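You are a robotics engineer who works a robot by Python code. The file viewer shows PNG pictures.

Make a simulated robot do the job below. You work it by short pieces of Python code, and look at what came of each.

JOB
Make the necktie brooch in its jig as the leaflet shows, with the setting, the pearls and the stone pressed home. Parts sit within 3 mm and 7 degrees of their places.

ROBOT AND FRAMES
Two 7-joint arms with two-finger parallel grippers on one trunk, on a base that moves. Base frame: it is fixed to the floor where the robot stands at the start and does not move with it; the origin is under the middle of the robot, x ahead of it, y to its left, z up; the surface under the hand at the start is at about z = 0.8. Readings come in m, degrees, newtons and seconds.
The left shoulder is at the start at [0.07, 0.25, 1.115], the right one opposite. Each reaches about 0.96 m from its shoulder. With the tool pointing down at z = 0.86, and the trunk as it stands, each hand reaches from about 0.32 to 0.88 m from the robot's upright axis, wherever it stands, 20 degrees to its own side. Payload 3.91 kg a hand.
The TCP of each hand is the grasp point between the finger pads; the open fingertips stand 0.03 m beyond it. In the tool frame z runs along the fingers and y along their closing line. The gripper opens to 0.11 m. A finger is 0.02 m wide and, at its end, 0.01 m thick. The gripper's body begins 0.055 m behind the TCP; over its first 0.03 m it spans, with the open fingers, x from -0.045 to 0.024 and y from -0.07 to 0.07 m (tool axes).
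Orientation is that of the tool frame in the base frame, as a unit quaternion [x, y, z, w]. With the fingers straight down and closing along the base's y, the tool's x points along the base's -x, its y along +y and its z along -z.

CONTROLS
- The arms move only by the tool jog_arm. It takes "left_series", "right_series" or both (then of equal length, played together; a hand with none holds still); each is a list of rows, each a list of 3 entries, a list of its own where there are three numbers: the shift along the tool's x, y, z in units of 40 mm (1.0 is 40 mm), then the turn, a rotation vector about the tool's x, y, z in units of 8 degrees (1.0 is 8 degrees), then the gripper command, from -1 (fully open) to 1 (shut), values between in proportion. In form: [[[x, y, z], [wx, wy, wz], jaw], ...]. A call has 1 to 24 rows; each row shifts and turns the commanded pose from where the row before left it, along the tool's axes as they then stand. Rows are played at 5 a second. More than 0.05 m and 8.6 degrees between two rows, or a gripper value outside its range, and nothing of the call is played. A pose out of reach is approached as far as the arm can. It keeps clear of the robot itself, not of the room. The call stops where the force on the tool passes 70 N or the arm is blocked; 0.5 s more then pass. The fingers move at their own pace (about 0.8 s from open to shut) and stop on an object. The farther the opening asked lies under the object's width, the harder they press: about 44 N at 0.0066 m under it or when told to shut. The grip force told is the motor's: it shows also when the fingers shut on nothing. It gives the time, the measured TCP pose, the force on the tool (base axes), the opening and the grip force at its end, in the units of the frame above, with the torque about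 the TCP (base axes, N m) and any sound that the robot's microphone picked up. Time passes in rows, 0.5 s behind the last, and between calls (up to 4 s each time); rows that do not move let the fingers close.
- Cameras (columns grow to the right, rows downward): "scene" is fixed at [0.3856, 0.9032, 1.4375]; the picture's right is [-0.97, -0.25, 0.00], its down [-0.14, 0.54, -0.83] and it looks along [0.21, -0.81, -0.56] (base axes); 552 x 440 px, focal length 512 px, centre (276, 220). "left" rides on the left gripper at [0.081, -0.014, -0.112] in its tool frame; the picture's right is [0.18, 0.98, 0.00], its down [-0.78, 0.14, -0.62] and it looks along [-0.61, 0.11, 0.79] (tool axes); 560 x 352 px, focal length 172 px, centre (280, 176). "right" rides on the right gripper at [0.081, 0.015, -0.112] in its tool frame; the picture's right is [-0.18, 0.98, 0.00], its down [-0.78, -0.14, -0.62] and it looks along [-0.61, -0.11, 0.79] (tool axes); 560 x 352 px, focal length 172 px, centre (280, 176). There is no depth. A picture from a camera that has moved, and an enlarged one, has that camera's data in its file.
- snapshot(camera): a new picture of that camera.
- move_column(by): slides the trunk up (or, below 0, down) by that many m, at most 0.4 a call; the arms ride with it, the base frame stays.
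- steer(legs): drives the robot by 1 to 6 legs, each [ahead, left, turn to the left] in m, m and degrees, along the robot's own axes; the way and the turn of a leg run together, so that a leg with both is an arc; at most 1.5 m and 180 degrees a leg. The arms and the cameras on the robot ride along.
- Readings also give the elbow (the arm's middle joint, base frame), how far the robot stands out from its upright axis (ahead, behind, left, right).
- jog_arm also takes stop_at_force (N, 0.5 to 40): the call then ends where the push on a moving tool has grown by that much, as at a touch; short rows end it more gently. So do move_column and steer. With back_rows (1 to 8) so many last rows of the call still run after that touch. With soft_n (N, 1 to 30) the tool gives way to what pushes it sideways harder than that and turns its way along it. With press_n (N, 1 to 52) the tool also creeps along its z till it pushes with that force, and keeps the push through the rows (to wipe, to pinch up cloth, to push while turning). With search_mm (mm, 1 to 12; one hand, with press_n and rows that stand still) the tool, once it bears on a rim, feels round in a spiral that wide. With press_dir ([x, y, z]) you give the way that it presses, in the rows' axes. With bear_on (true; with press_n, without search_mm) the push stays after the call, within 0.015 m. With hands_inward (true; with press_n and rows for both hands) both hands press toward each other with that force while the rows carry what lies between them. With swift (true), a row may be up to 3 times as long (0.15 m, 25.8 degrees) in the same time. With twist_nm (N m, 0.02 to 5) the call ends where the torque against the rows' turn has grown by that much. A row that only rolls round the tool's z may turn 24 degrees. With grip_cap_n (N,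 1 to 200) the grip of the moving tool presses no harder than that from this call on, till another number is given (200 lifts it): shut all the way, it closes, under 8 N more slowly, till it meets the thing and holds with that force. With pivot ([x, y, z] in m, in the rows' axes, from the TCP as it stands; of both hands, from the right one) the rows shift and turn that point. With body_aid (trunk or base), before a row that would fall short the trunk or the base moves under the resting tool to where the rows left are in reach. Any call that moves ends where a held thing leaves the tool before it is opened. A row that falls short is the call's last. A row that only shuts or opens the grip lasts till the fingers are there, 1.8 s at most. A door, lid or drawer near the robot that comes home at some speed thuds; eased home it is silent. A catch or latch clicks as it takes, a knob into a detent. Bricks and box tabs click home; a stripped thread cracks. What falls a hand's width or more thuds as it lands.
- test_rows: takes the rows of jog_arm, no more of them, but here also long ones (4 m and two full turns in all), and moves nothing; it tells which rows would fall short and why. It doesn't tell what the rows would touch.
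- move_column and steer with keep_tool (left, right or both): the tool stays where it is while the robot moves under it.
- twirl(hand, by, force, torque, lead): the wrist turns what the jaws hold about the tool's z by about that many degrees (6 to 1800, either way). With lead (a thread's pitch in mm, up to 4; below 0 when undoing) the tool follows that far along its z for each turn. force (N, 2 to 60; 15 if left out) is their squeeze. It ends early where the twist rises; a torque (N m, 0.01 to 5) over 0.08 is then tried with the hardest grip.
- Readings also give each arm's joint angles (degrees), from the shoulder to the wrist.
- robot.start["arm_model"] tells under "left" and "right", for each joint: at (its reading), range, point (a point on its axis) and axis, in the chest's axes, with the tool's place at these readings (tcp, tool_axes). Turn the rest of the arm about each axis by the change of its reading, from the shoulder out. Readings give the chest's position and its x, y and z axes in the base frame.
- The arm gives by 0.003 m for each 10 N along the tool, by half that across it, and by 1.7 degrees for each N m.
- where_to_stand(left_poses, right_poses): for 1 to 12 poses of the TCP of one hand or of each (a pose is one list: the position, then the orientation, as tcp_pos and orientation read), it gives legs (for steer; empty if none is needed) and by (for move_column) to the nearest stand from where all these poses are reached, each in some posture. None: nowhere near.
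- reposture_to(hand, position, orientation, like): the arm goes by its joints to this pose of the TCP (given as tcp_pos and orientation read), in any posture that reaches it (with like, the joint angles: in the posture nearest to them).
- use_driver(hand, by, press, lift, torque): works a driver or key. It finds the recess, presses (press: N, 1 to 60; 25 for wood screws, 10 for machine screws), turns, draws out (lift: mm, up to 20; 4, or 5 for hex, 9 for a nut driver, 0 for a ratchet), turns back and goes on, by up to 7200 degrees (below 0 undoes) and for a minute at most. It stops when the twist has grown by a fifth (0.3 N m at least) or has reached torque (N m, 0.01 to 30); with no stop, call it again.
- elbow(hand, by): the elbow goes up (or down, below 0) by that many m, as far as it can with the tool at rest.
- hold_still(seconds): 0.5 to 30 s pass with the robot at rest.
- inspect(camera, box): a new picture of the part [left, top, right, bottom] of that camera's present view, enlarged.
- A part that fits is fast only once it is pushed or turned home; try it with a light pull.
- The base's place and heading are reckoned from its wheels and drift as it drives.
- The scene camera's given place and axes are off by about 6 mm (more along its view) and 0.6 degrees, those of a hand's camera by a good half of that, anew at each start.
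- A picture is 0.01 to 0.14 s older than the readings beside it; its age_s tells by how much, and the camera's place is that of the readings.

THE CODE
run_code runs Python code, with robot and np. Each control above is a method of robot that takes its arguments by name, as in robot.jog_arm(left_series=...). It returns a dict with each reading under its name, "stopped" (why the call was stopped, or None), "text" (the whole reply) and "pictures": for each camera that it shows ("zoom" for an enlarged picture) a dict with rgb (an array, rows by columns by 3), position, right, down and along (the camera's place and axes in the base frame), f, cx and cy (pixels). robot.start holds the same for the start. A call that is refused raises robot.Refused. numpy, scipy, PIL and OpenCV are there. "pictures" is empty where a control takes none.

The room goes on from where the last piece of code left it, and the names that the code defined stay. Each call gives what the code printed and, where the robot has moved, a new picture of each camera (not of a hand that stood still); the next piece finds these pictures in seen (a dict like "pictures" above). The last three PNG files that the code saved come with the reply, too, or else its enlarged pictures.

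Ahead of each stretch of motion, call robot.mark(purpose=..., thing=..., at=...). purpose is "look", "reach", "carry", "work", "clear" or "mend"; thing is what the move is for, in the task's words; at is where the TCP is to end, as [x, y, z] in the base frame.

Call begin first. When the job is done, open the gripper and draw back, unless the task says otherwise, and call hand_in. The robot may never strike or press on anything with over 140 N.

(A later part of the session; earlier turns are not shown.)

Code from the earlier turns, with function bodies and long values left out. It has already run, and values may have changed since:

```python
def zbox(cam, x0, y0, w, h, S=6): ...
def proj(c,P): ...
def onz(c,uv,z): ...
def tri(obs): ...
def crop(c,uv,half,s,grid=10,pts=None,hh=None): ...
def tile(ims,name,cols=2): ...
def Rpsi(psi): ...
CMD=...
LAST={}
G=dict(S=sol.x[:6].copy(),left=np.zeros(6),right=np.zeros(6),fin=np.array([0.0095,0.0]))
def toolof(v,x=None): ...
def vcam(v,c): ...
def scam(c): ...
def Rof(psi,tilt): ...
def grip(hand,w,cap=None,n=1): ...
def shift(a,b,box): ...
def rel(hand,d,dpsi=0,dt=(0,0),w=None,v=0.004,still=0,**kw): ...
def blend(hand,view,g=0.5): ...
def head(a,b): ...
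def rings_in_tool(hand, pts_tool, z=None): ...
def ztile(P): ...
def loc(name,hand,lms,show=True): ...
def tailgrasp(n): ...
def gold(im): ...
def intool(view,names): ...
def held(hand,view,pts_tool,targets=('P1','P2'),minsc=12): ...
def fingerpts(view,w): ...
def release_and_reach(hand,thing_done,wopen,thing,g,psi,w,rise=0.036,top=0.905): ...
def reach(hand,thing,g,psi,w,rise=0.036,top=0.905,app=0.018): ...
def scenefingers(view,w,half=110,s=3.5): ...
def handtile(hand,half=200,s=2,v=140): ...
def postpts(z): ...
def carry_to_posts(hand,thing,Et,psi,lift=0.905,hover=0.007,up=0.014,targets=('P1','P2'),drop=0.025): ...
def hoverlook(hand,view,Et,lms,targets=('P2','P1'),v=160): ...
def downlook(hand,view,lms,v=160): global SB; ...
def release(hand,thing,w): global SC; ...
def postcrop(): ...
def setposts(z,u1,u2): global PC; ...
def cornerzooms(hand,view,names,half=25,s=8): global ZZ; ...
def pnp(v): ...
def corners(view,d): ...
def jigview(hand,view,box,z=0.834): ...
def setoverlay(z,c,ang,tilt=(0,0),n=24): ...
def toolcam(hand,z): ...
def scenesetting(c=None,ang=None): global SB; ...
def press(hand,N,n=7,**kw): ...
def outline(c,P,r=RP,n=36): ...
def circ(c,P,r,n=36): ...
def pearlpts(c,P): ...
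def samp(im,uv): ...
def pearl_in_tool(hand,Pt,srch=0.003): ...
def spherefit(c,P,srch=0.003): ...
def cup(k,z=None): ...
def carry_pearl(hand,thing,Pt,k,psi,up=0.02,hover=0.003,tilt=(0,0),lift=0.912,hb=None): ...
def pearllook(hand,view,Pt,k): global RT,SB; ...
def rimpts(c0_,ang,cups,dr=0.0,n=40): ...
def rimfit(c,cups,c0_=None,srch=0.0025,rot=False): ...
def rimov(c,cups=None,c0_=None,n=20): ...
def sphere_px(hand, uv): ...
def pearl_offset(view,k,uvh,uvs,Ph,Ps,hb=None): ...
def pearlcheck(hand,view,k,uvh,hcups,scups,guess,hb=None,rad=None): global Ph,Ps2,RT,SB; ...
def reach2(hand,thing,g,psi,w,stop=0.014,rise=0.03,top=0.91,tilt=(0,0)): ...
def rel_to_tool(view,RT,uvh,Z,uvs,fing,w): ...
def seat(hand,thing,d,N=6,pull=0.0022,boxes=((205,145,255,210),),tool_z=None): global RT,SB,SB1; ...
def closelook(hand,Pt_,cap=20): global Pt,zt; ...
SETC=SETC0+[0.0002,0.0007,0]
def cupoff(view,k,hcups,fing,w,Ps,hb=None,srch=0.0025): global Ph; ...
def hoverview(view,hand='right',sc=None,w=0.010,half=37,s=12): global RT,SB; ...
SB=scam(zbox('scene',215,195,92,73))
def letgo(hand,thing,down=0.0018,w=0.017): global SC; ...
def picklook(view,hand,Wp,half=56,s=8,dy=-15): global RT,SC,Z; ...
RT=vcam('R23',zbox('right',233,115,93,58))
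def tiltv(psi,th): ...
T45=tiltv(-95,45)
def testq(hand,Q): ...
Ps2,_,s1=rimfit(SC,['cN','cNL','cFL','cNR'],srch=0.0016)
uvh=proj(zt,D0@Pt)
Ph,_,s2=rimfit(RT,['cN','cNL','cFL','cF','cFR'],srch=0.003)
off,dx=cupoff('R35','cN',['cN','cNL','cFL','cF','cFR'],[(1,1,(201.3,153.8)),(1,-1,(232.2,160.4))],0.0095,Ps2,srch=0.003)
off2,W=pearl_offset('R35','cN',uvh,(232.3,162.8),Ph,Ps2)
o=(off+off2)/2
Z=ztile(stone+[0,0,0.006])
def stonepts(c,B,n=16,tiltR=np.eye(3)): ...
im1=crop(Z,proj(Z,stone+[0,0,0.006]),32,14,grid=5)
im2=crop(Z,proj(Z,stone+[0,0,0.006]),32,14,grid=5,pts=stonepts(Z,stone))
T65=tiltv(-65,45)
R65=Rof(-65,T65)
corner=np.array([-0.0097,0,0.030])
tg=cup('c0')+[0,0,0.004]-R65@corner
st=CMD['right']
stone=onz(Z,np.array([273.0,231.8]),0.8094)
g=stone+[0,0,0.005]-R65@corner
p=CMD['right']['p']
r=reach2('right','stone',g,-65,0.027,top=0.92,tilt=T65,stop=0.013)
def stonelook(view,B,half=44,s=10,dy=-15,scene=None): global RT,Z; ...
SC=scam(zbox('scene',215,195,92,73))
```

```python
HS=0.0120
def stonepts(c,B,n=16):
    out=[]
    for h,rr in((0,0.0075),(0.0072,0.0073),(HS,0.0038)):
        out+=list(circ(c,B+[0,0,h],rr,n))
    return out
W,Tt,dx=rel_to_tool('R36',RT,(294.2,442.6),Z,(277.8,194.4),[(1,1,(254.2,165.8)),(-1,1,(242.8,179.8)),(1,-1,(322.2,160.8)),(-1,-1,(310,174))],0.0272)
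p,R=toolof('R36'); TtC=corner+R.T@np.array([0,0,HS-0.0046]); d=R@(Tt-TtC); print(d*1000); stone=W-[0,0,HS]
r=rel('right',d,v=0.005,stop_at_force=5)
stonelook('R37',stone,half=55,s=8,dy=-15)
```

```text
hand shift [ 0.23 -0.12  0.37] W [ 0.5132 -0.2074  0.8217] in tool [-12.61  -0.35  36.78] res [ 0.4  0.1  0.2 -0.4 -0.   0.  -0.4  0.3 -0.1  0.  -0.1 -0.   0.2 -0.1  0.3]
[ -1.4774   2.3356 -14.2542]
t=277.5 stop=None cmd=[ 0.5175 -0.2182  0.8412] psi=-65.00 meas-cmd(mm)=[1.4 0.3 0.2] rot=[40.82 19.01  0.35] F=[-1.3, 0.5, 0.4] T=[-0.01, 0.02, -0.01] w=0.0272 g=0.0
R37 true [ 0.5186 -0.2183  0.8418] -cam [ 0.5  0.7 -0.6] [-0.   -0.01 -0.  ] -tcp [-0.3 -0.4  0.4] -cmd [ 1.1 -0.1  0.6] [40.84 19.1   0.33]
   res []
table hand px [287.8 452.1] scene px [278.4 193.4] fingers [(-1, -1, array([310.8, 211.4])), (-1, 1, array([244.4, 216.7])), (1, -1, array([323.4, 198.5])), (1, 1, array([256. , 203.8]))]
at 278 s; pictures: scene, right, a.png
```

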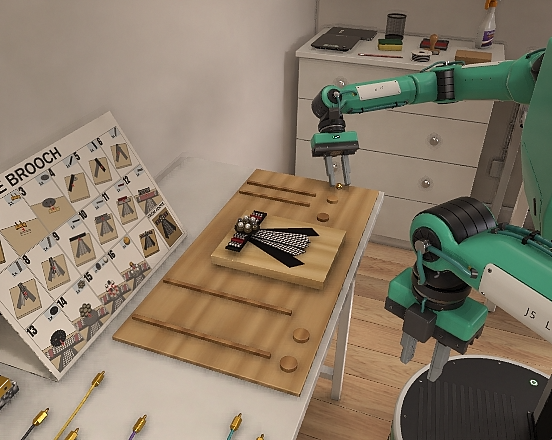

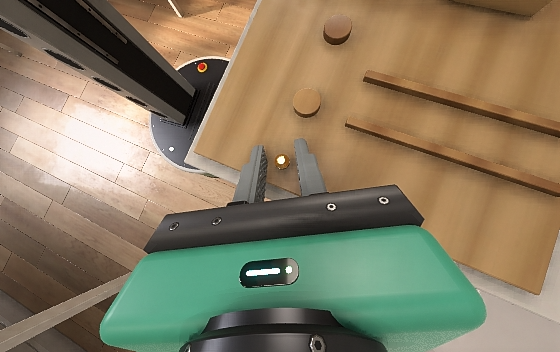

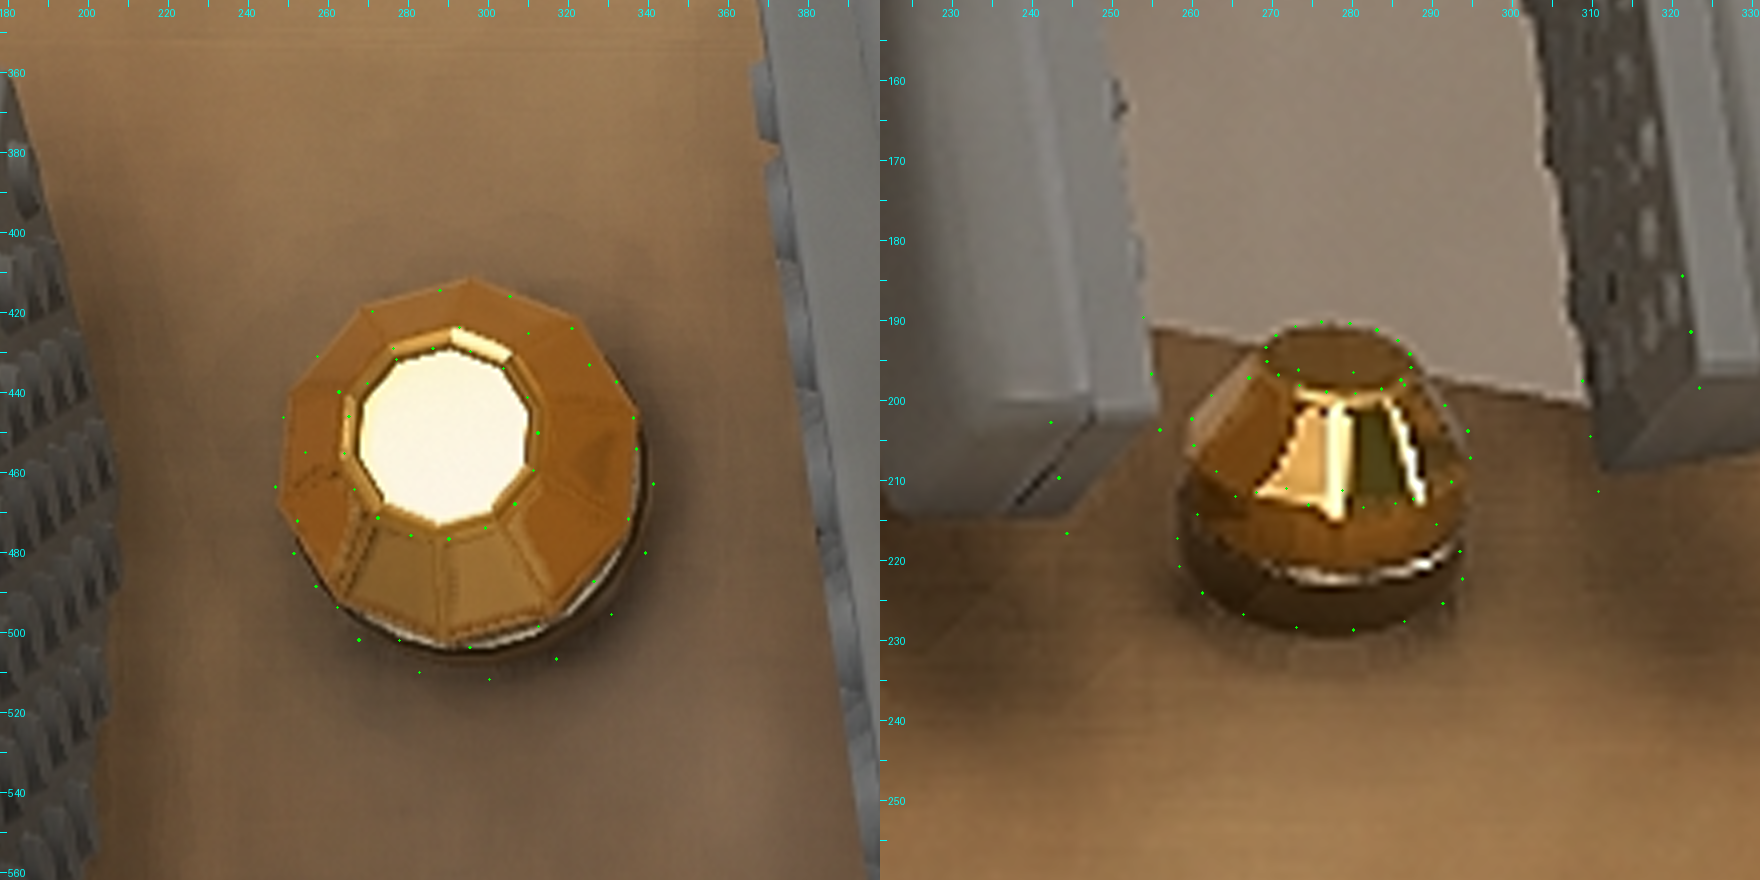

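```python
W,Tt,dx=rel_to_tool('R37',RT,(289.0,451.0),Z,(278.4,194.8),[(1,1,(255.5,201.6)),(-1,1,(244.3,214.7)),(1,-1,(323.3,196.4)),(-1,-1,(311.2,209.2))],0.0272)
p,R=toolof('R37'); v=R@(Tt-corner); ax=Rpsi(-65)
print('stone axis from corner: along lean',v@ax[:,0]*1000,'along closing',v@ax[:,1]*1000,'corner above bottom',(HS-v[2])*1000)
```

```text
hand shift [ 0.14 -0.37  0.76] W [ 0.5132 -0.2073  0.8217] in tool [-5.85 -0.17 23.69] res [ 0.5  0.1  0.  -0.1  0.1  0.  -0.4  0.2 -0.1  0.  -0.1 -0.   0.1 -0.3  0.5]
stone axis from corner: along lean -1.7573653786531453 along closing -0.16824972121988907 corner above bottom 4.819863540971616
at 278 s; pictures: none, as the robot has not moved
```

```python
d=R@(Tt-TtC); print(d*1000)
r=rel('right',d*0.9,v=0.002,stop_at_force=4)
stonelook('R38',stone,half=55,s=8,dy=-15)
```

```text
[ 0.5867 -1.6626 -0.2199]
t=278.1 stop=None cmd=[ 0.518  -0.2197  0.841 ] psi=-65.00 meas-cmd(mm)=[-0.3 -0.6  1.7] rot=[40.8  18.93  0.29] F=[0.0, 0.1, 0.0] T=[-0.01, -0.02, 0.02] w=0.0272 g=0.0
R38 true [ 0.5181 -0.2203  0.8427] -cam [-0.7  0.  -0. ] [ 0.   -0.01 -0.  ] -tcp [ 0.4 -0.   0. ] -cmd [ 0.1 -0.6  1.7] [40.76 19.03  0.26]
   res []
table hand px [294.8 441.8] scene px [278.4 193.4] fingers [(-1, -1, array([312.7, 207.5])), (-1, 1, array([246.3, 212.6])), (1, -1, array([325.3, 194.6])), (1, 1, array([257.9, 199.8]))]
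at 278 s; pictures: scene, a.png
```

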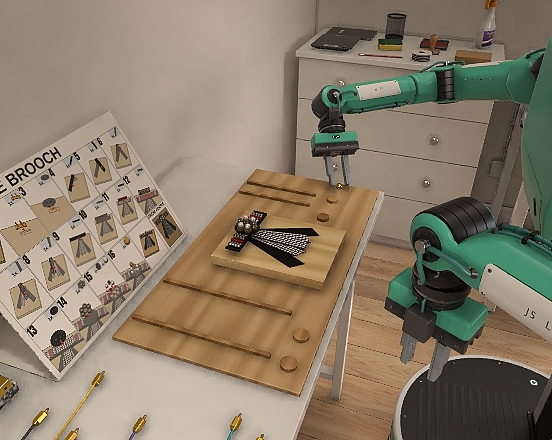

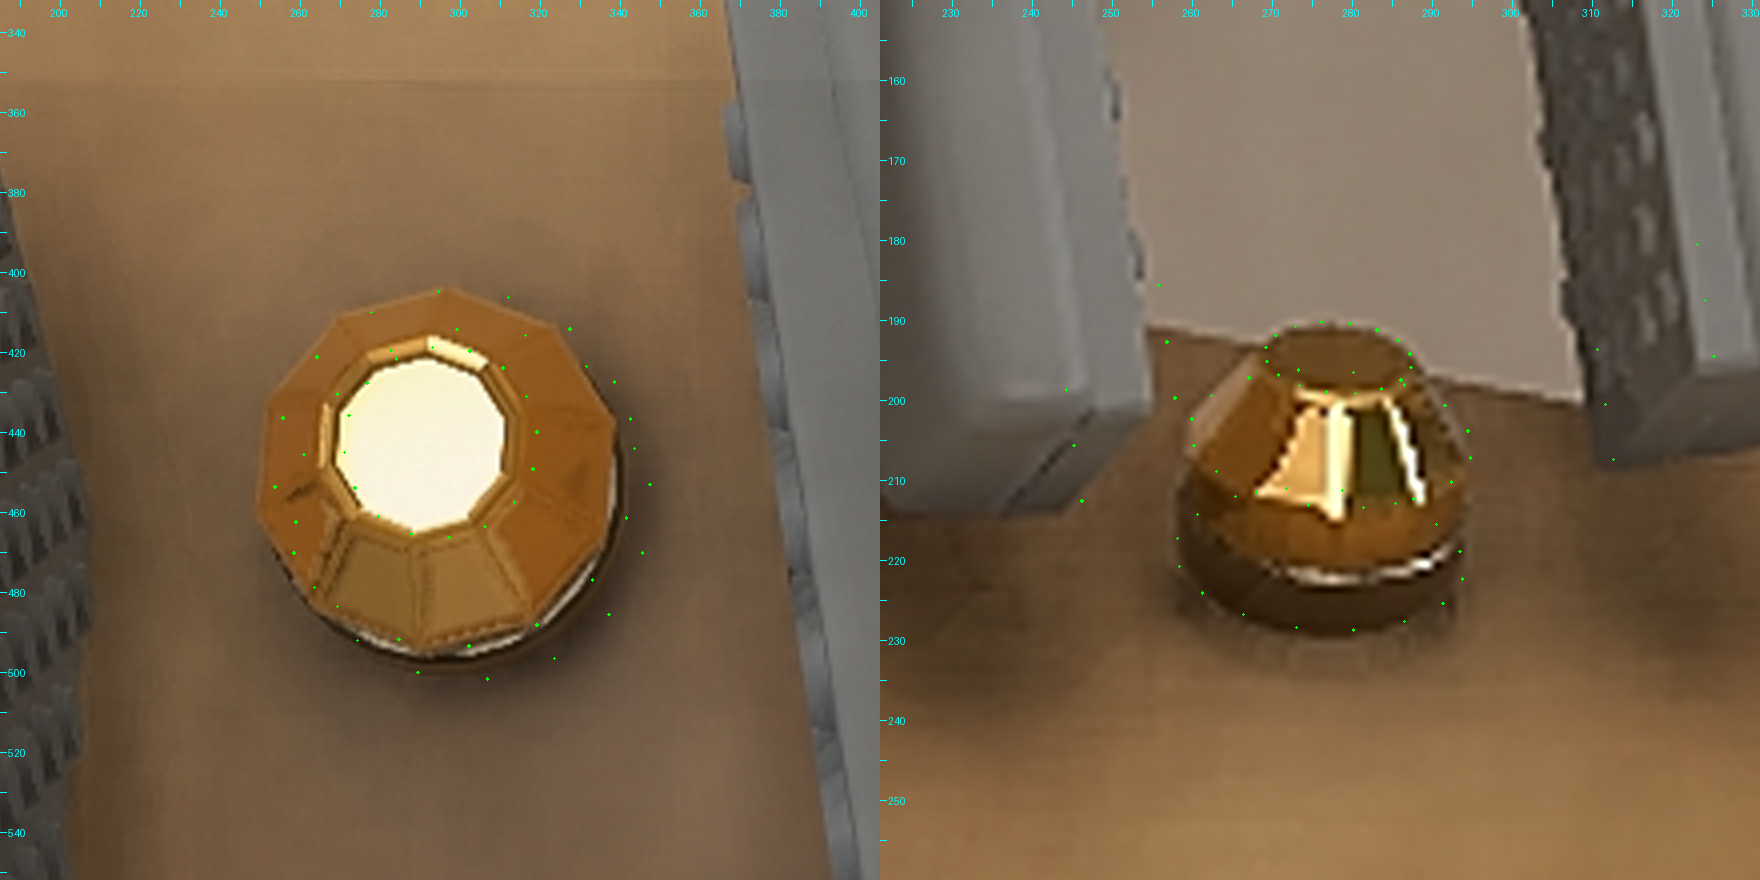

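```python
W,Tt,dx=rel_to_tool('R38',RT,(290.4,443.2),Z,(278.4,194.8),[(1,1,(254.8,201.3)),(-1,1,(243.7,214.3)),(1,-1,(322.8,195.8)),(-1,-1,(310.6,208.8))],0.0272)
p,R=toolof('R38'); v=R@(Tt-corner)
print('stone axis from corner: along lean',v@ax[:,0]*1000,'along closing',v@ax[:,1]*1000,'corner above bottom',(HS-v[2])*1000)
if abs(v@ax[:,0])<0.0007 and HS-v[2]<0.0051:
    r=grip('right',0.0,15)
    stonelook('R39',stone,half=55,s=8,dy=-15)
```

```text
hand shift [ 0.86  0.46 -0.55] W [ 0.5133 -0.2073  0.8216] in tool [-4.79  0.19 24.21] res [ 0.7 -0.1  0.2 -0.3  0.1  0.2 -0.3  0.1 -0.6  0.  -0.3 -0.   0.6  0.3 -0.4]
stone axis from corner: along lean -0.6205819939602284 along closing 0.1838919682325109 corner above bottom 4.429381308260511
t=279.3 stop=None cmd=[ 0.518  -0.2197  0.841 ] psi=-65.00 meas-cmd(mm)=[-0.6 -0.5  1.2] rot=[40.78 19.35  0.29] F=[-0.8, -0.1, -0.4] T=[0.02, 0.04, -0.01] w=0.0143 g=12.6
{'left_mean force': [0.01, -0.08, 0.03], 'right_mean force': [0.1, -0.04, -0.01]}
R39 true [ 0.5179 -0.22    0.8426] -cam [-0.9 -0.3 -0.7] [0.01 0.01 0.01] -tcp [0.5 0.2 0.4] -cmd [-0.1 -0.3  1.6] [40.7  19.17  0.2 ]
   res []
table hand px [295.6 443.8] scene px [278.4 193.4] fingers [(-1, -1, array([298.3, 209.1])), (-1, 1, array([261.7, 212.1])), (1, -1, array([310.6, 196.2])), (1, 1, array([273.5, 199.2]))]
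at 279 s; pictures: scene, right, a.png
```

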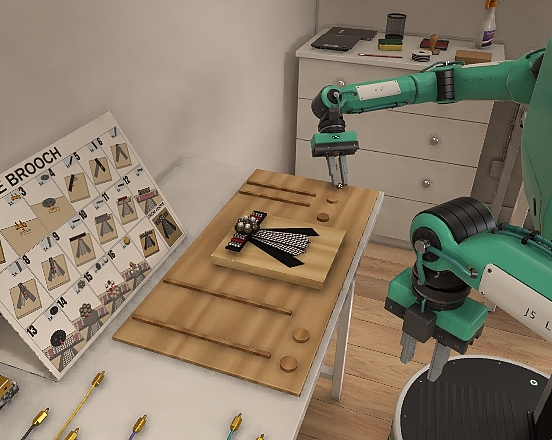

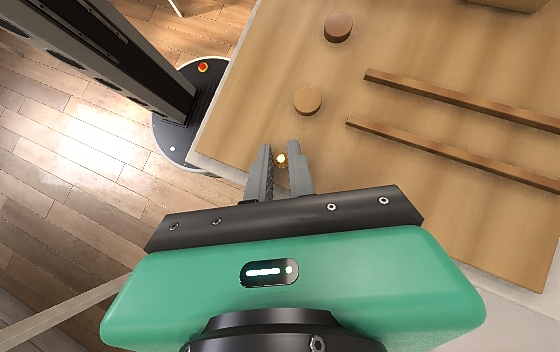

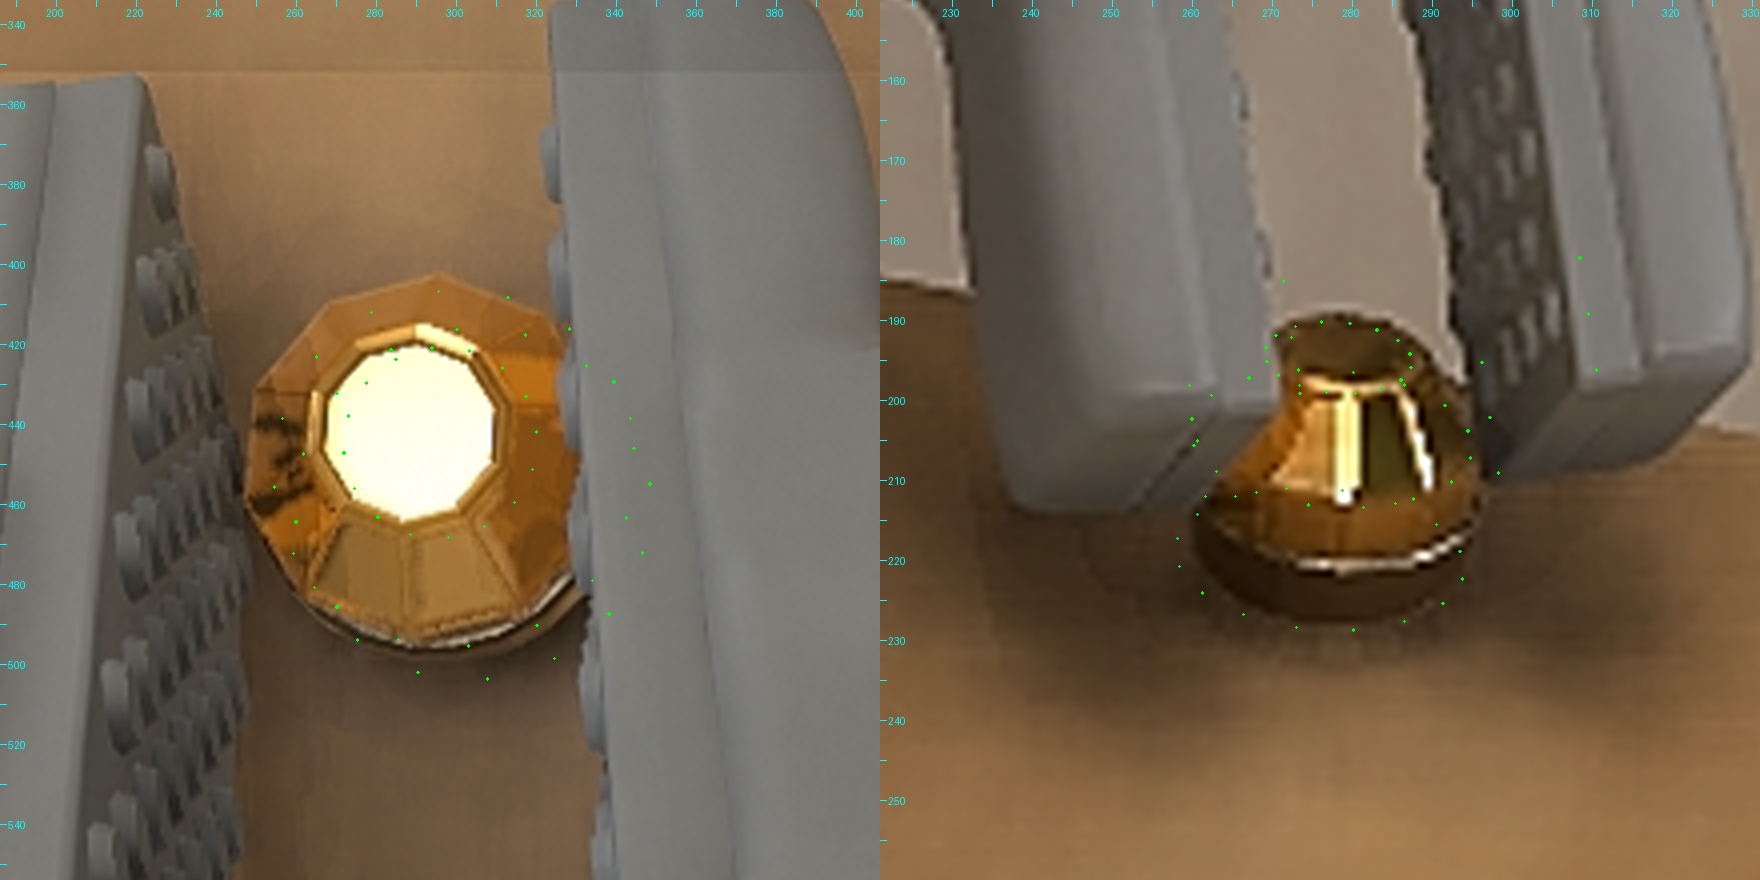

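```python
W,Tt,dx=rel_to_tool('R39',RT,(288.8,442.0),Z,(279.6,193.4),[(1,1,(270.8,200.2)),(1,-1,(308.6,196.6)),(-1,-1,(296.5,210.3))],0.0143)
p,R=toolof('R39'); v=R@(Tt-corner)
print('stone axis from corner: along lean',v@ax[:,0]*1000,'along closing',v@ax[:,1]*1000,'corner above bottom',(HS-v[2])*1000)
RT0=RT; blend('right','R39',0.4)
tg=cup('c0')+[0,0,HS]-R65@Tt
robot.mark(purpose='carry',thing='stone',at=tg.tolist())
r=rel('right',[0,0,0.012],v=0.005)
stonelook('R40',W-[0,0,HS]+[0,0,0.012],half=55,s=8,dy=-15)
print(shift(RT0,RT,(262,412,318,470)))
```

```text
hand shift [ 0.74  0.3  -0.34] W [ 0.5128 -0.2072  0.8225] in tool [-4.27  0.05 23.78] res [ 0.7 -0.2  0.   0.5 -0.1 -0.4 -0.4  0.  -0.2 -0.   0.5  0.2 -0.2]
stone axis from corner: along lean -0.5569329522876458 along closing 0.06123260516729022 corner above bottom 3.7572019956044826
t=280.3 stop=None cmd=[ 0.518  -0.2198  0.8537] psi=-64.91 meas-cmd(mm)=[ 1.3 -1.2  0.3] rot=[40.76 19.38  0.21] F=[-0.1, 0.2, 0.5] T=[-0.02, 0.01, -0.01] w=0.0142 g=12.5
R40 true [ 0.519  -0.2208  0.8544] -cam [ 0.5 -0.3 -0.7] [0.01 0.01 0.01] -tcp [-0.3  0.2  0.4] -cmd [ 1.  -1.   0.8] [40.7  19.29  0.12]
   res []
table hand px [288.5 434.3] scene px [278.7 193.1] fingers [(-1, -1, array([295.4, 209.4])), (-1, 1, array([258.9, 212.4])), (1, -1, array([307.8, 196.1])), (1, 1, array([270.7, 199. ]))]
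((-0.018587822238263385, -0.10303012477494633), 0.9764283921983506)
at 280 s; pictures: scene, right, a.png
```

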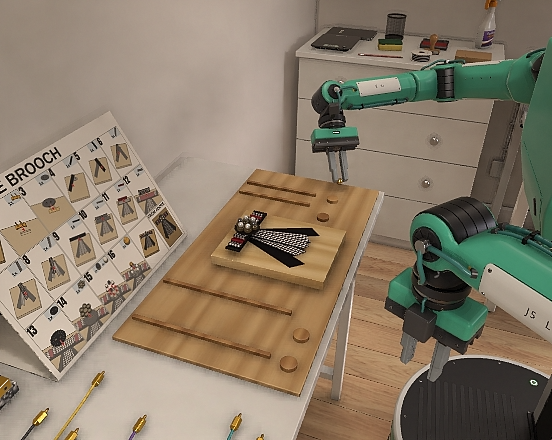

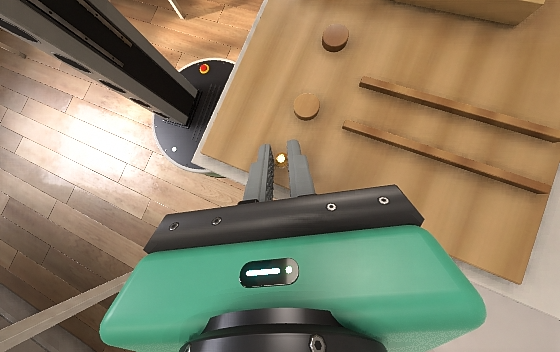

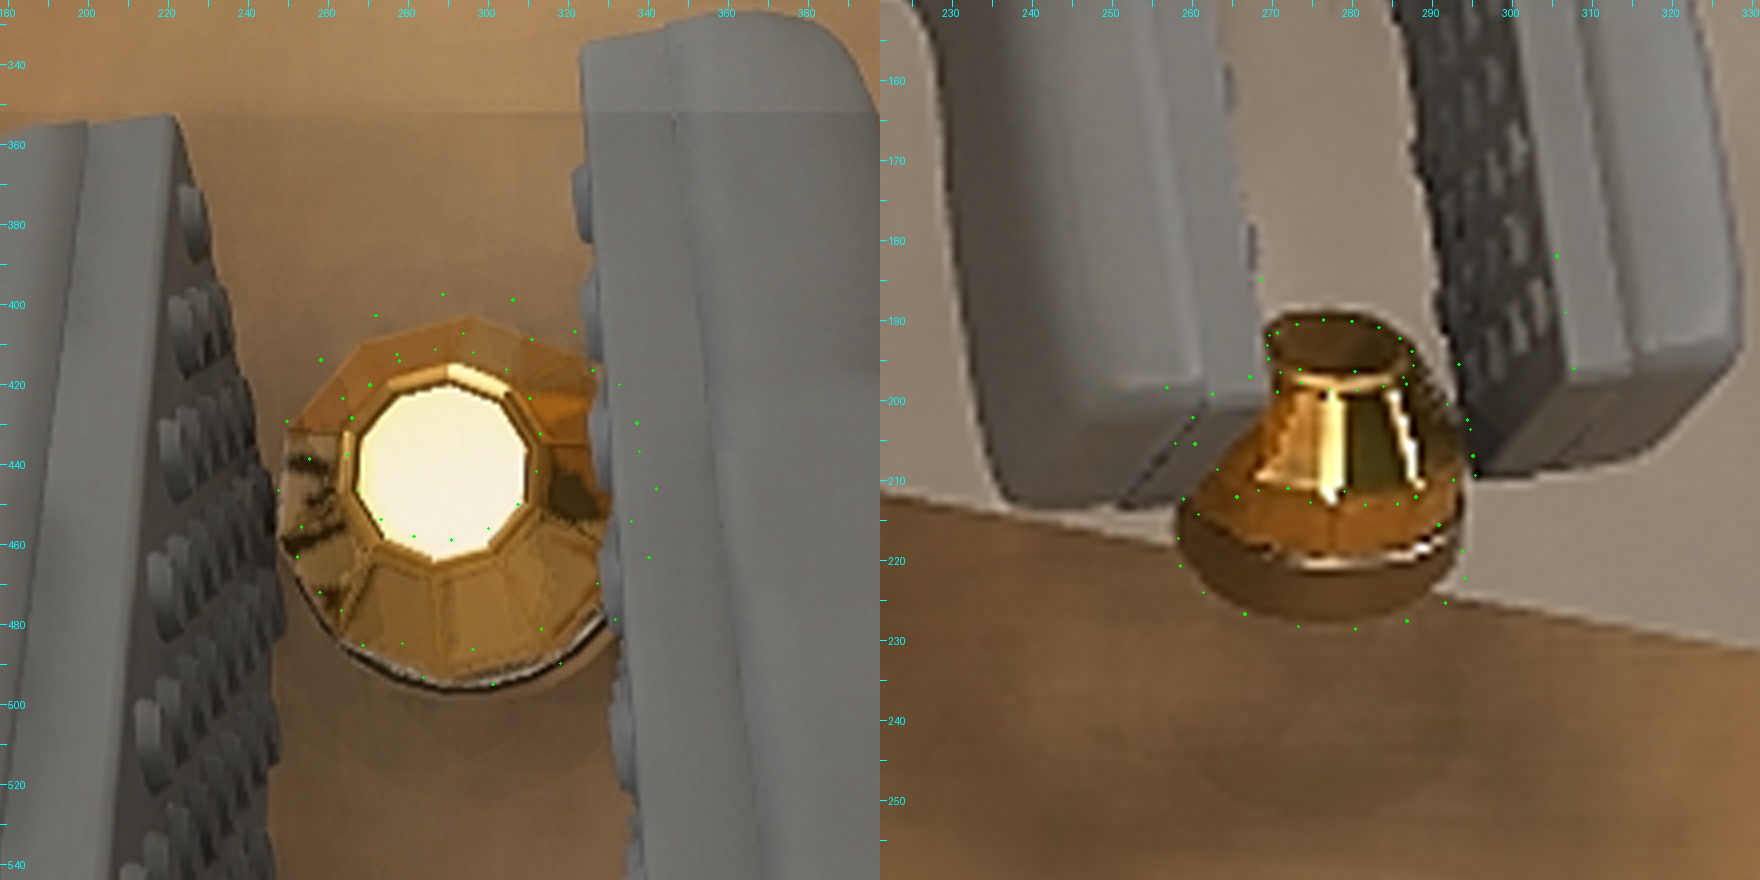

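```python
W,Tt2,dx=rel_to_tool('R40',RT,(288.8,441.9),Z,(277.4,193.0),[(1,1,(268.8,200.0)),(1,-1,(306.6,196.4)),(-1,-1,(295.0,210.1))],0.0142)
Tt=(Tt+Tt2)/2; print(Tt)
r=carry_pearl('right','stone',Tt,'c0',-65,up=0.016,hover=0.009,tilt=T65,lift=0.922,hb=HS)
def stonehover(view,half=55,s=8):
    global RT,SB
    c0=loc(view,'right',[],False); w=LAST['r']['right_gripper_width']
    RT=vcam(view,zbox('right',233,85,93,117)); SB=scam(zbox('scene',215,195,92,73)); p,R=toolof(view); T=p+R@Tt
    print('table scene px',np.round(proj(SB,T),1),'fingers',[(sx,sy,np.round(proj(SB,p+R@np.array([sx*G['fin'][0],sy*(w/2+G['fin'][1]),0.03])),1)) for sx in(-1,1) for sy in (-1,1)])
    tile([crop(RT,(290,450),150,2.9,grid=20,pts=rimov(RT)),crop(SB,proj(SB,SETC)-[0,18],half,s,grid=5,pts=[proj(SB,T)]+[proj(SB,P) for P in fingerpts(view,w)])],'a.png')
stonehover('R41')
```

```text
hand shift [ 0.39  0.21 -0.25] W [ 0.5135 -0.2081  0.8345] in tool [-4.17  0.09 23.64] res [ 0.9 -0.3  0.1  0.3 -0.6 -0.  -0.2  0.  -0.1 -0.   0.3  0.1 -0.2]
[-0.0042  0.0001  0.0237]
t=284.4 stop=None cmd=[0.6679 0.0694 0.8992] psi=-65.00 meas-cmd(mm)=[1.1 0.6 0.4] rot=[40.68 18.98 -0.07] F=[0.7, -0.4, -0.8] T=[0.04, -0.03, 0.0] w=0.0142 g=12.3
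R41 true [0.6692 0.0695 0.8998] -cam [-0.3  0.9 -0.4] [-0.01 -0.   -0.01] -tcp [ 0.2 -0.5  0.2] -cmd [1.3 0.  0.6] [40.75 19.02  0.01]
   res []
table scene px [185.1 121.1] fingers [(-1, -1, array([208.9, 140.6])), (-1, 1, array([163.1, 144.5])), (1, -1, array([213.6, 128.4])), (1, 1, array([167. , 132.3]))]
at 284 s; pictures: scene, right, a.png
```

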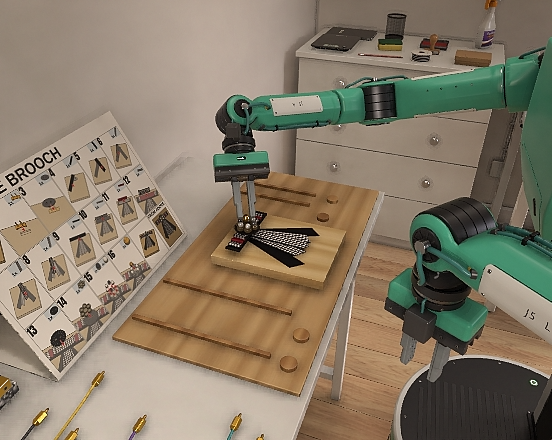

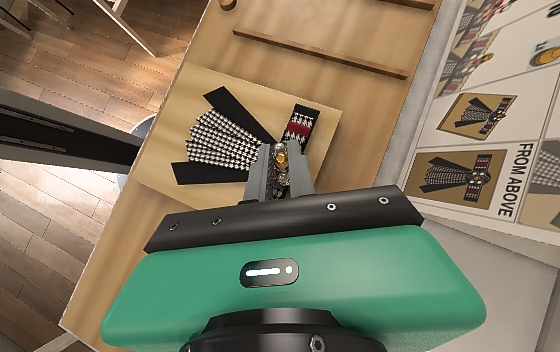

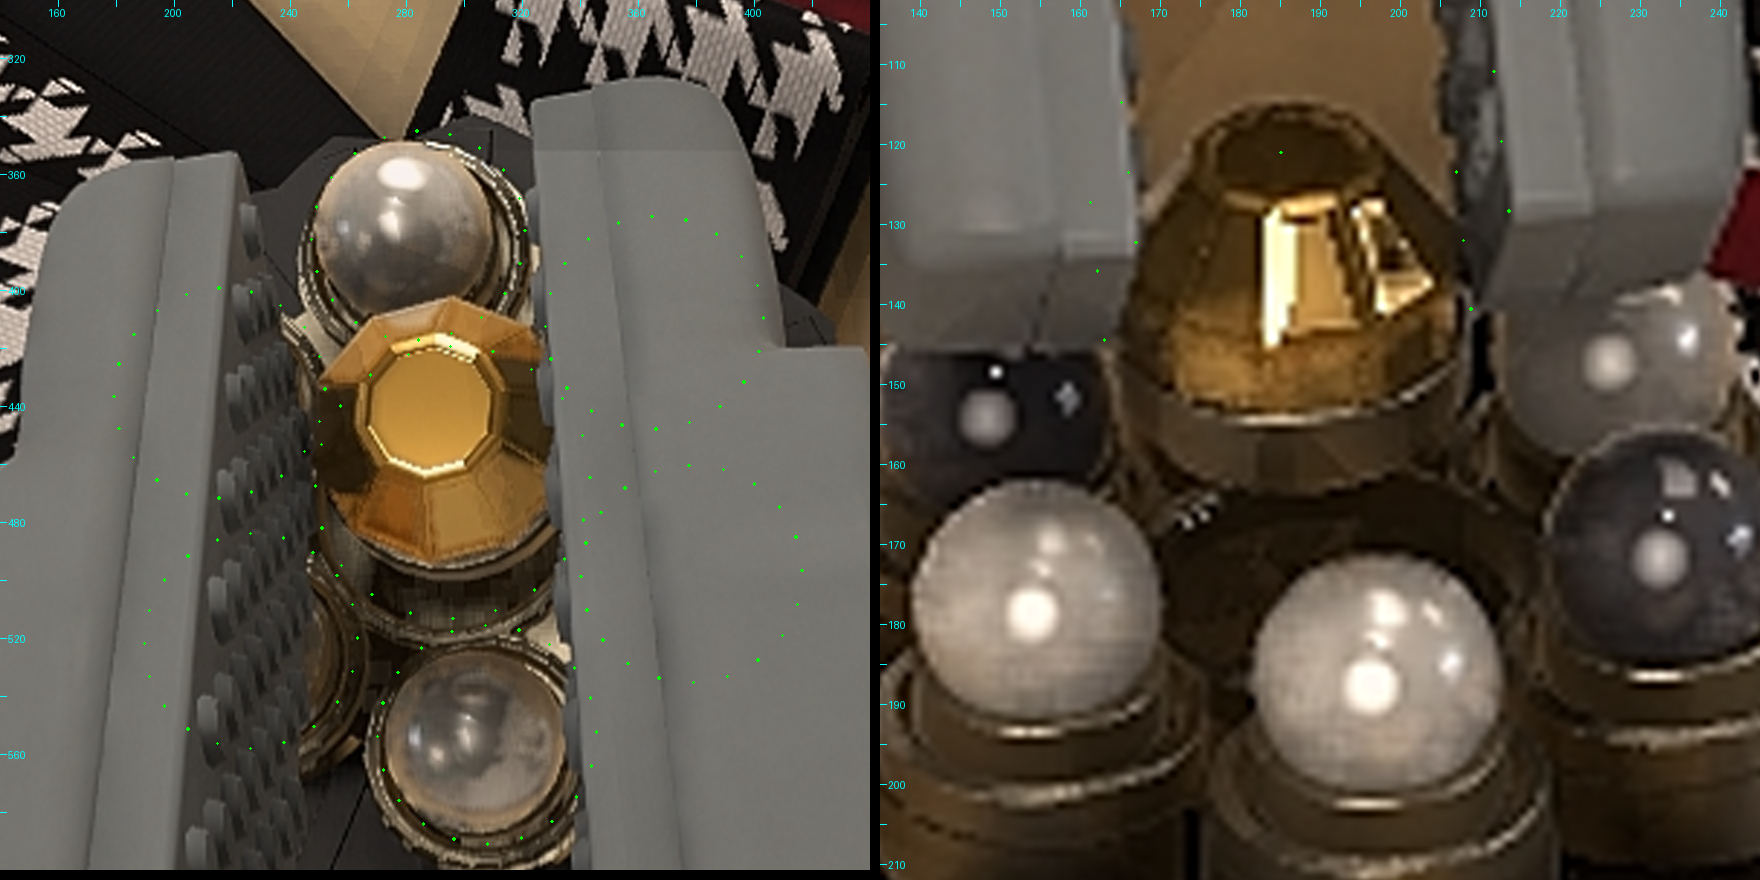

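```python
HP=0.0044
def ringcentre(c,guess,cups,srch=0.0012):
    out={}
    for k in cups:
        P,s=spherefit(c,guess+(cup(k)-SETC)+[0,0,HP],srch); out[k]=P-(cup(k)-SETC)-[0,0,HP]; print(k,np.round((out[k]-SETC)*1000,2),round(s,2))
    return out
o=ringcentre(SC,SETC,['cFR','cNL','cN','cFL'])
def stoneoff(view,hNL,hFR,sNL,sFR,sT,fing,w=0.0142):
    p,R=toolof(view)
    Ps=(onz(SB,np.array(sNL),SETC[2]+HP)+onz(SB,np.array(sFR),SETC[2]+HP))/2
    Ph=(onz(RT,np.array(hNL),SETC[2]+HP)+onz(RT,np.array(hFR),SETC[2]+HP))/2
    print('Ps',np.round((Ps-SETC)*1000,2),'Ph',np.round((Ph-SETC)*1000,2))
    W,Ct,dx=rel_to_tool(view,RT,proj(RT,Ph),SB,proj(SB,Ps),fing,w)
    off=R@(Tt-Ct)-[0,0,HS-HP]
    c=dict(RT); c['position']=c['position']+(Ps-Ph); W2,e=tri([(c,np.array([288.8,441.9])),(SB,np.array(sT))]); off2=W2-Ps-[0,0,HS-HP]
    cr=R@(corner-Ct)
    print('stone-cup by fingers',np.round(off*1000,2),'by table',np.round(off2*1000,2),e,'corner rel ring: lean %.2f closing %.2f z %.2f'%(cr@ax[:,0]*1000,cr@ax[:,1]*1000,cr[2]*1000))
    return (off+off2)/2
off=stoneoff('R41',(279.3,379.8),(304.0,554.0),(197.1,186.8),(185.6,137.3),(186.7,121.6),[(1,1,(167.0,133.8)),(1,-1,(213.8,129.7))])
tile([crop(RT,(290,465),130,3.4,grid=10,pts=list(outline(RT,onz(RT,np.array((279.3,379.8)),SETC[2]+HP)))+list(outline(RT,onz(RT,np.array((304.0,554.0)),SETC[2]+HP)))),crop(SC,(192,162),44,10,grid=5,pts=list(outline(SC,onz(SC,np.array((197.1,186.8)),SETC[2]+HP)))+list(outline(SC,onz(SC,np.array((185.6,137.3)),SETC[2]+HP))))],'a.png')
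```

```text
cFR [-0.1  -1.15  0.  ] 1.81
cNL [-0.35 -0.7   0.  ] 3.0
cN [-0.25 -0.6   0.  ] 1.93
cFL [-0.4  -0.65  0.  ] 3.0
Ps [-0.07 -1.42  4.4 ] Ph [ 0.   -0.84  4.4 ]
hand shift [-0.17  0.21 -0.38] W [0.662  0.0812 0.8633] in tool [-16.08  -1.51  35.07] res [ 0.3 -0.2  0.1  0.  -0.4  0.1 -0.3  0.  -0.1  0.1 -0.3]
stone-cup by fingers [1.28 1.   8.82] by table [1.15 0.91 9.08] [array([-0.8,  0.1]), array([-0.4,  0.1])] corner rel ring: lean 0.94 closing 1.51 z 8.10
at 284 s; pictures: a.png
```

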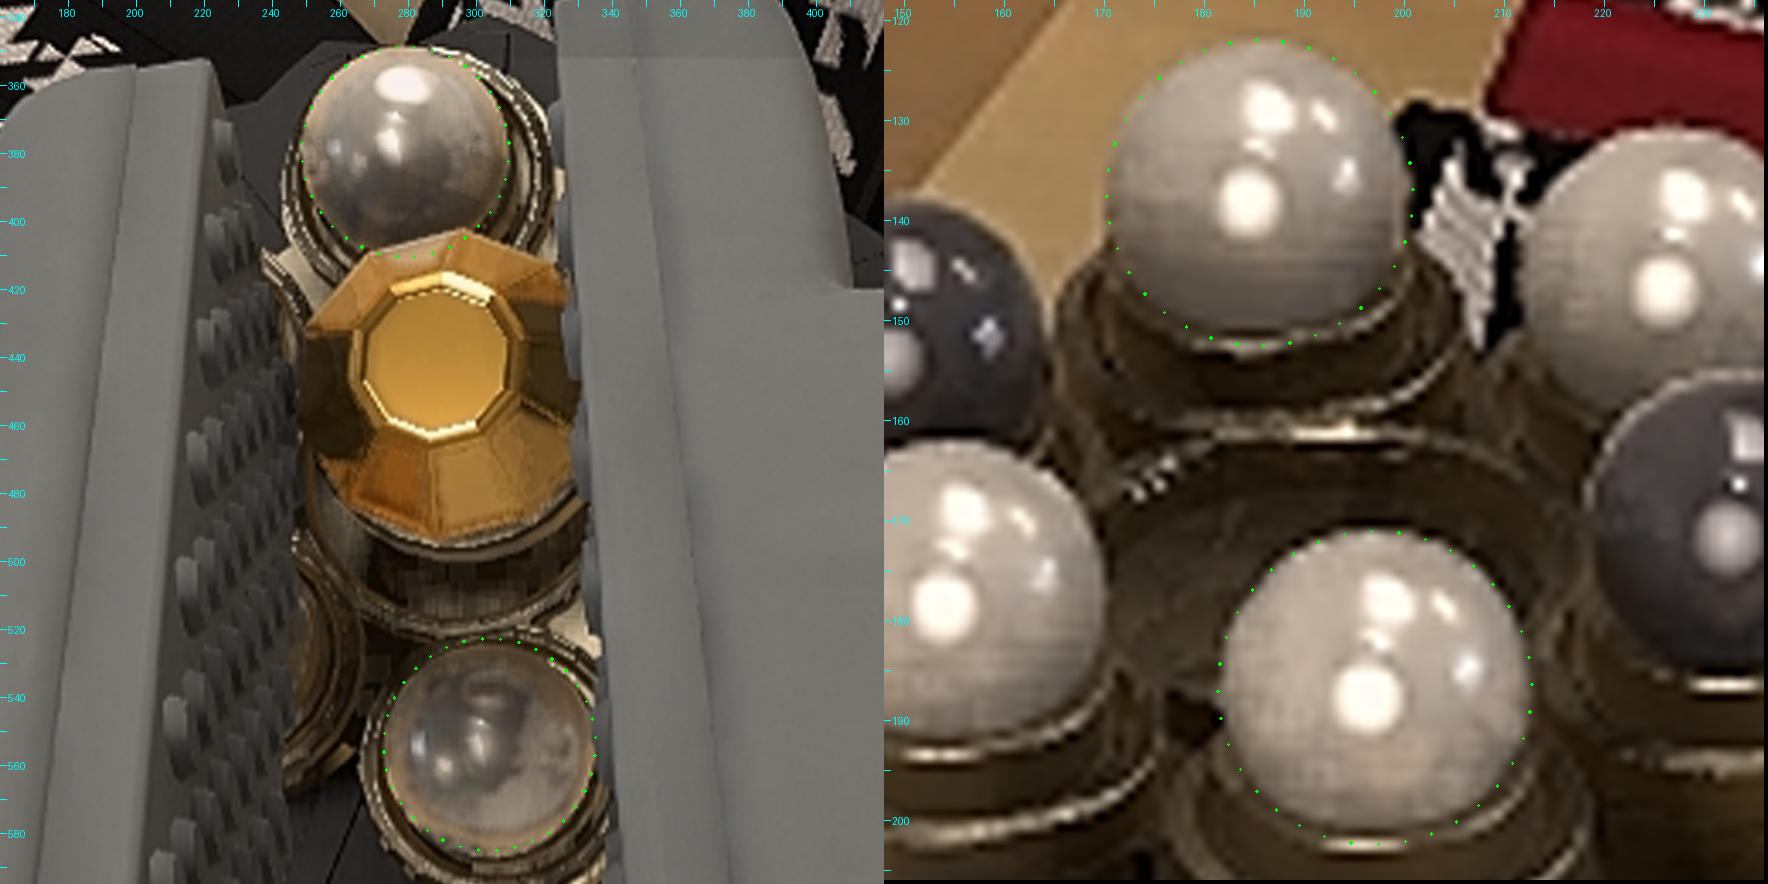

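```python
tgt_off=-0.00025*ax[:,0]
d=tgt_off-off; d[2]=-0.005; print(d*1000)
r=rel('right',d,v=0.002,stop_at_force=4)
stonehover('R42')
```

```text
[-1.1077 -1.1826 -5.    ]
t=285.4 stop=None cmd=[0.6668 0.0683 0.8942] psi=-65.00 meas-cmd(mm)=[ 1.5 -0.1  0.1] rot=[40.66 18.97 -0.17] F=[0.1, 0.0, 0.5] T=[-0.01, 0.03, -0.02] w=0.0142 g=12.5
R42 true [0.6681 0.068  0.8947] -cam [ 0.3  0.3 -0.7] [-0.02 -0.   -0.01] -tcp [-0.2 -0.2  0.4] -cmd [ 1.4 -0.2  0.5] [40.85 19.08 -0.02]
   res []
table scene px [189.8 132. ] fingers [(-1, -1, array([213.4, 151.5])), (-1, 1, array([167.8, 155.4])), (1, -1, array([218.2, 139.4])), (1, 1, array([171.7, 143.3]))]
at 285 s; pictures: scene, right, a.png
```

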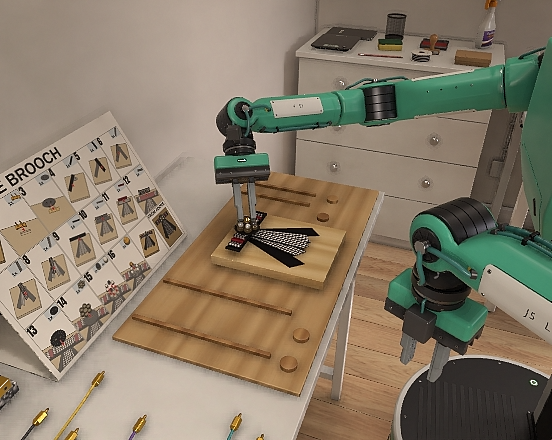

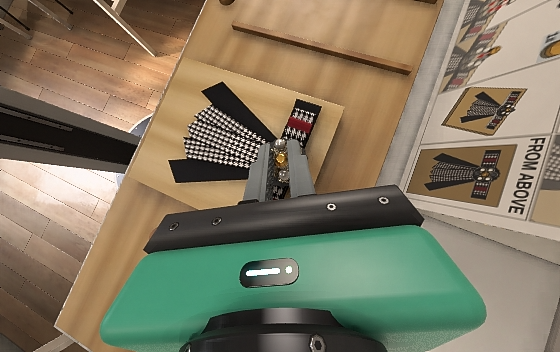

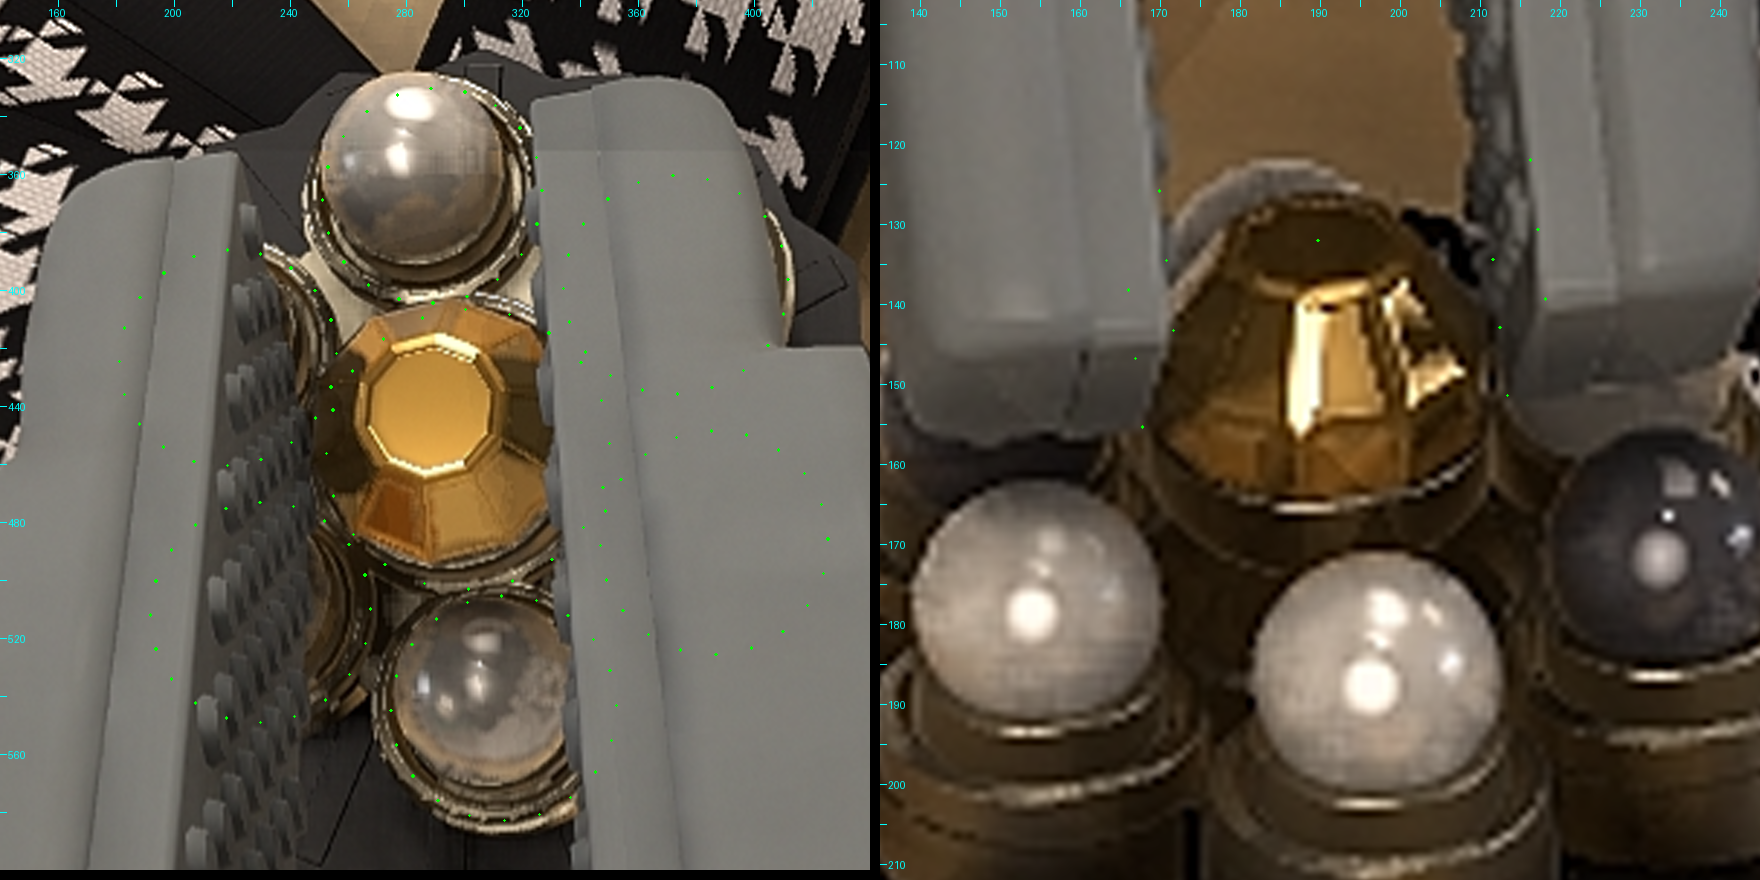

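```python
off=stoneoff('R42',(282.3,356.3),(307.3,537.8),(197.1,186.8),(185.6,137.3),(190.2,132.6),[(1,1,(170.5,144.7)),(1,-1,(217.3,140.6))])
```

```text
Ps [-0.07 -1.42  4.4 ] Ph [-0.76  0.37  4.4 ]
hand shift [ 0.16  0.3  -0.34] W [0.6617 0.0823 0.8641] in tool [-10.52  -0.06  32.36] res [ 0.5 -0.2  0.2  0.  -0.6  0.1 -0.5  0.   0.1  0.2 -0.2]
stone-cup by fingers [ 0.83 -1.46  2.97] by table [ 0.74 -1.55  3.19] [array([-0.4,  0. ]), array([-0.2,  0. ])] corner rel ring: lean -1.09 closing 0.06 z 2.25
at 285 s; pictures: none, as the robot has not moved
```

```python
d=(tgt_off-off)*0.85; d[2]=-0.001; print(d*1000)
r=rel('right',d,v=0.001,stop_at_force=3)
stonehover('R43')
```

```text
[-0.5762  1.0863 -1.    ]
t=286.1 stop=None cmd=[0.6662 0.0693 0.8932] psi=-65.00 meas-cmd(mm)=[0.1 0.9 0.6] rot=[40.68 18.98 -0.07] F=[0.2, -0.6, -0.3] T=[0.03, 0.03, 0.01] w=0.0142 g=12.7
R43 true [0.6662 0.0698 0.8941] -cam [ 0.2  0.7 -0.5] [-0.01 -0.   -0.  ] -tcp [-0.1 -0.4  0.3] -cmd [-0.   0.4  0.8] [40.85 19.02 -0.01]
   res []
table scene px [193.6 137.1] fingers [(-1, -1, array([217.3, 156.6])), (-1, 1, array([171.6, 160.4])), (1, -1, array([222.1, 144.5])), (1, 1, array([175.6, 148.5]))]
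at 286 s; pictures: scene, a.png
```

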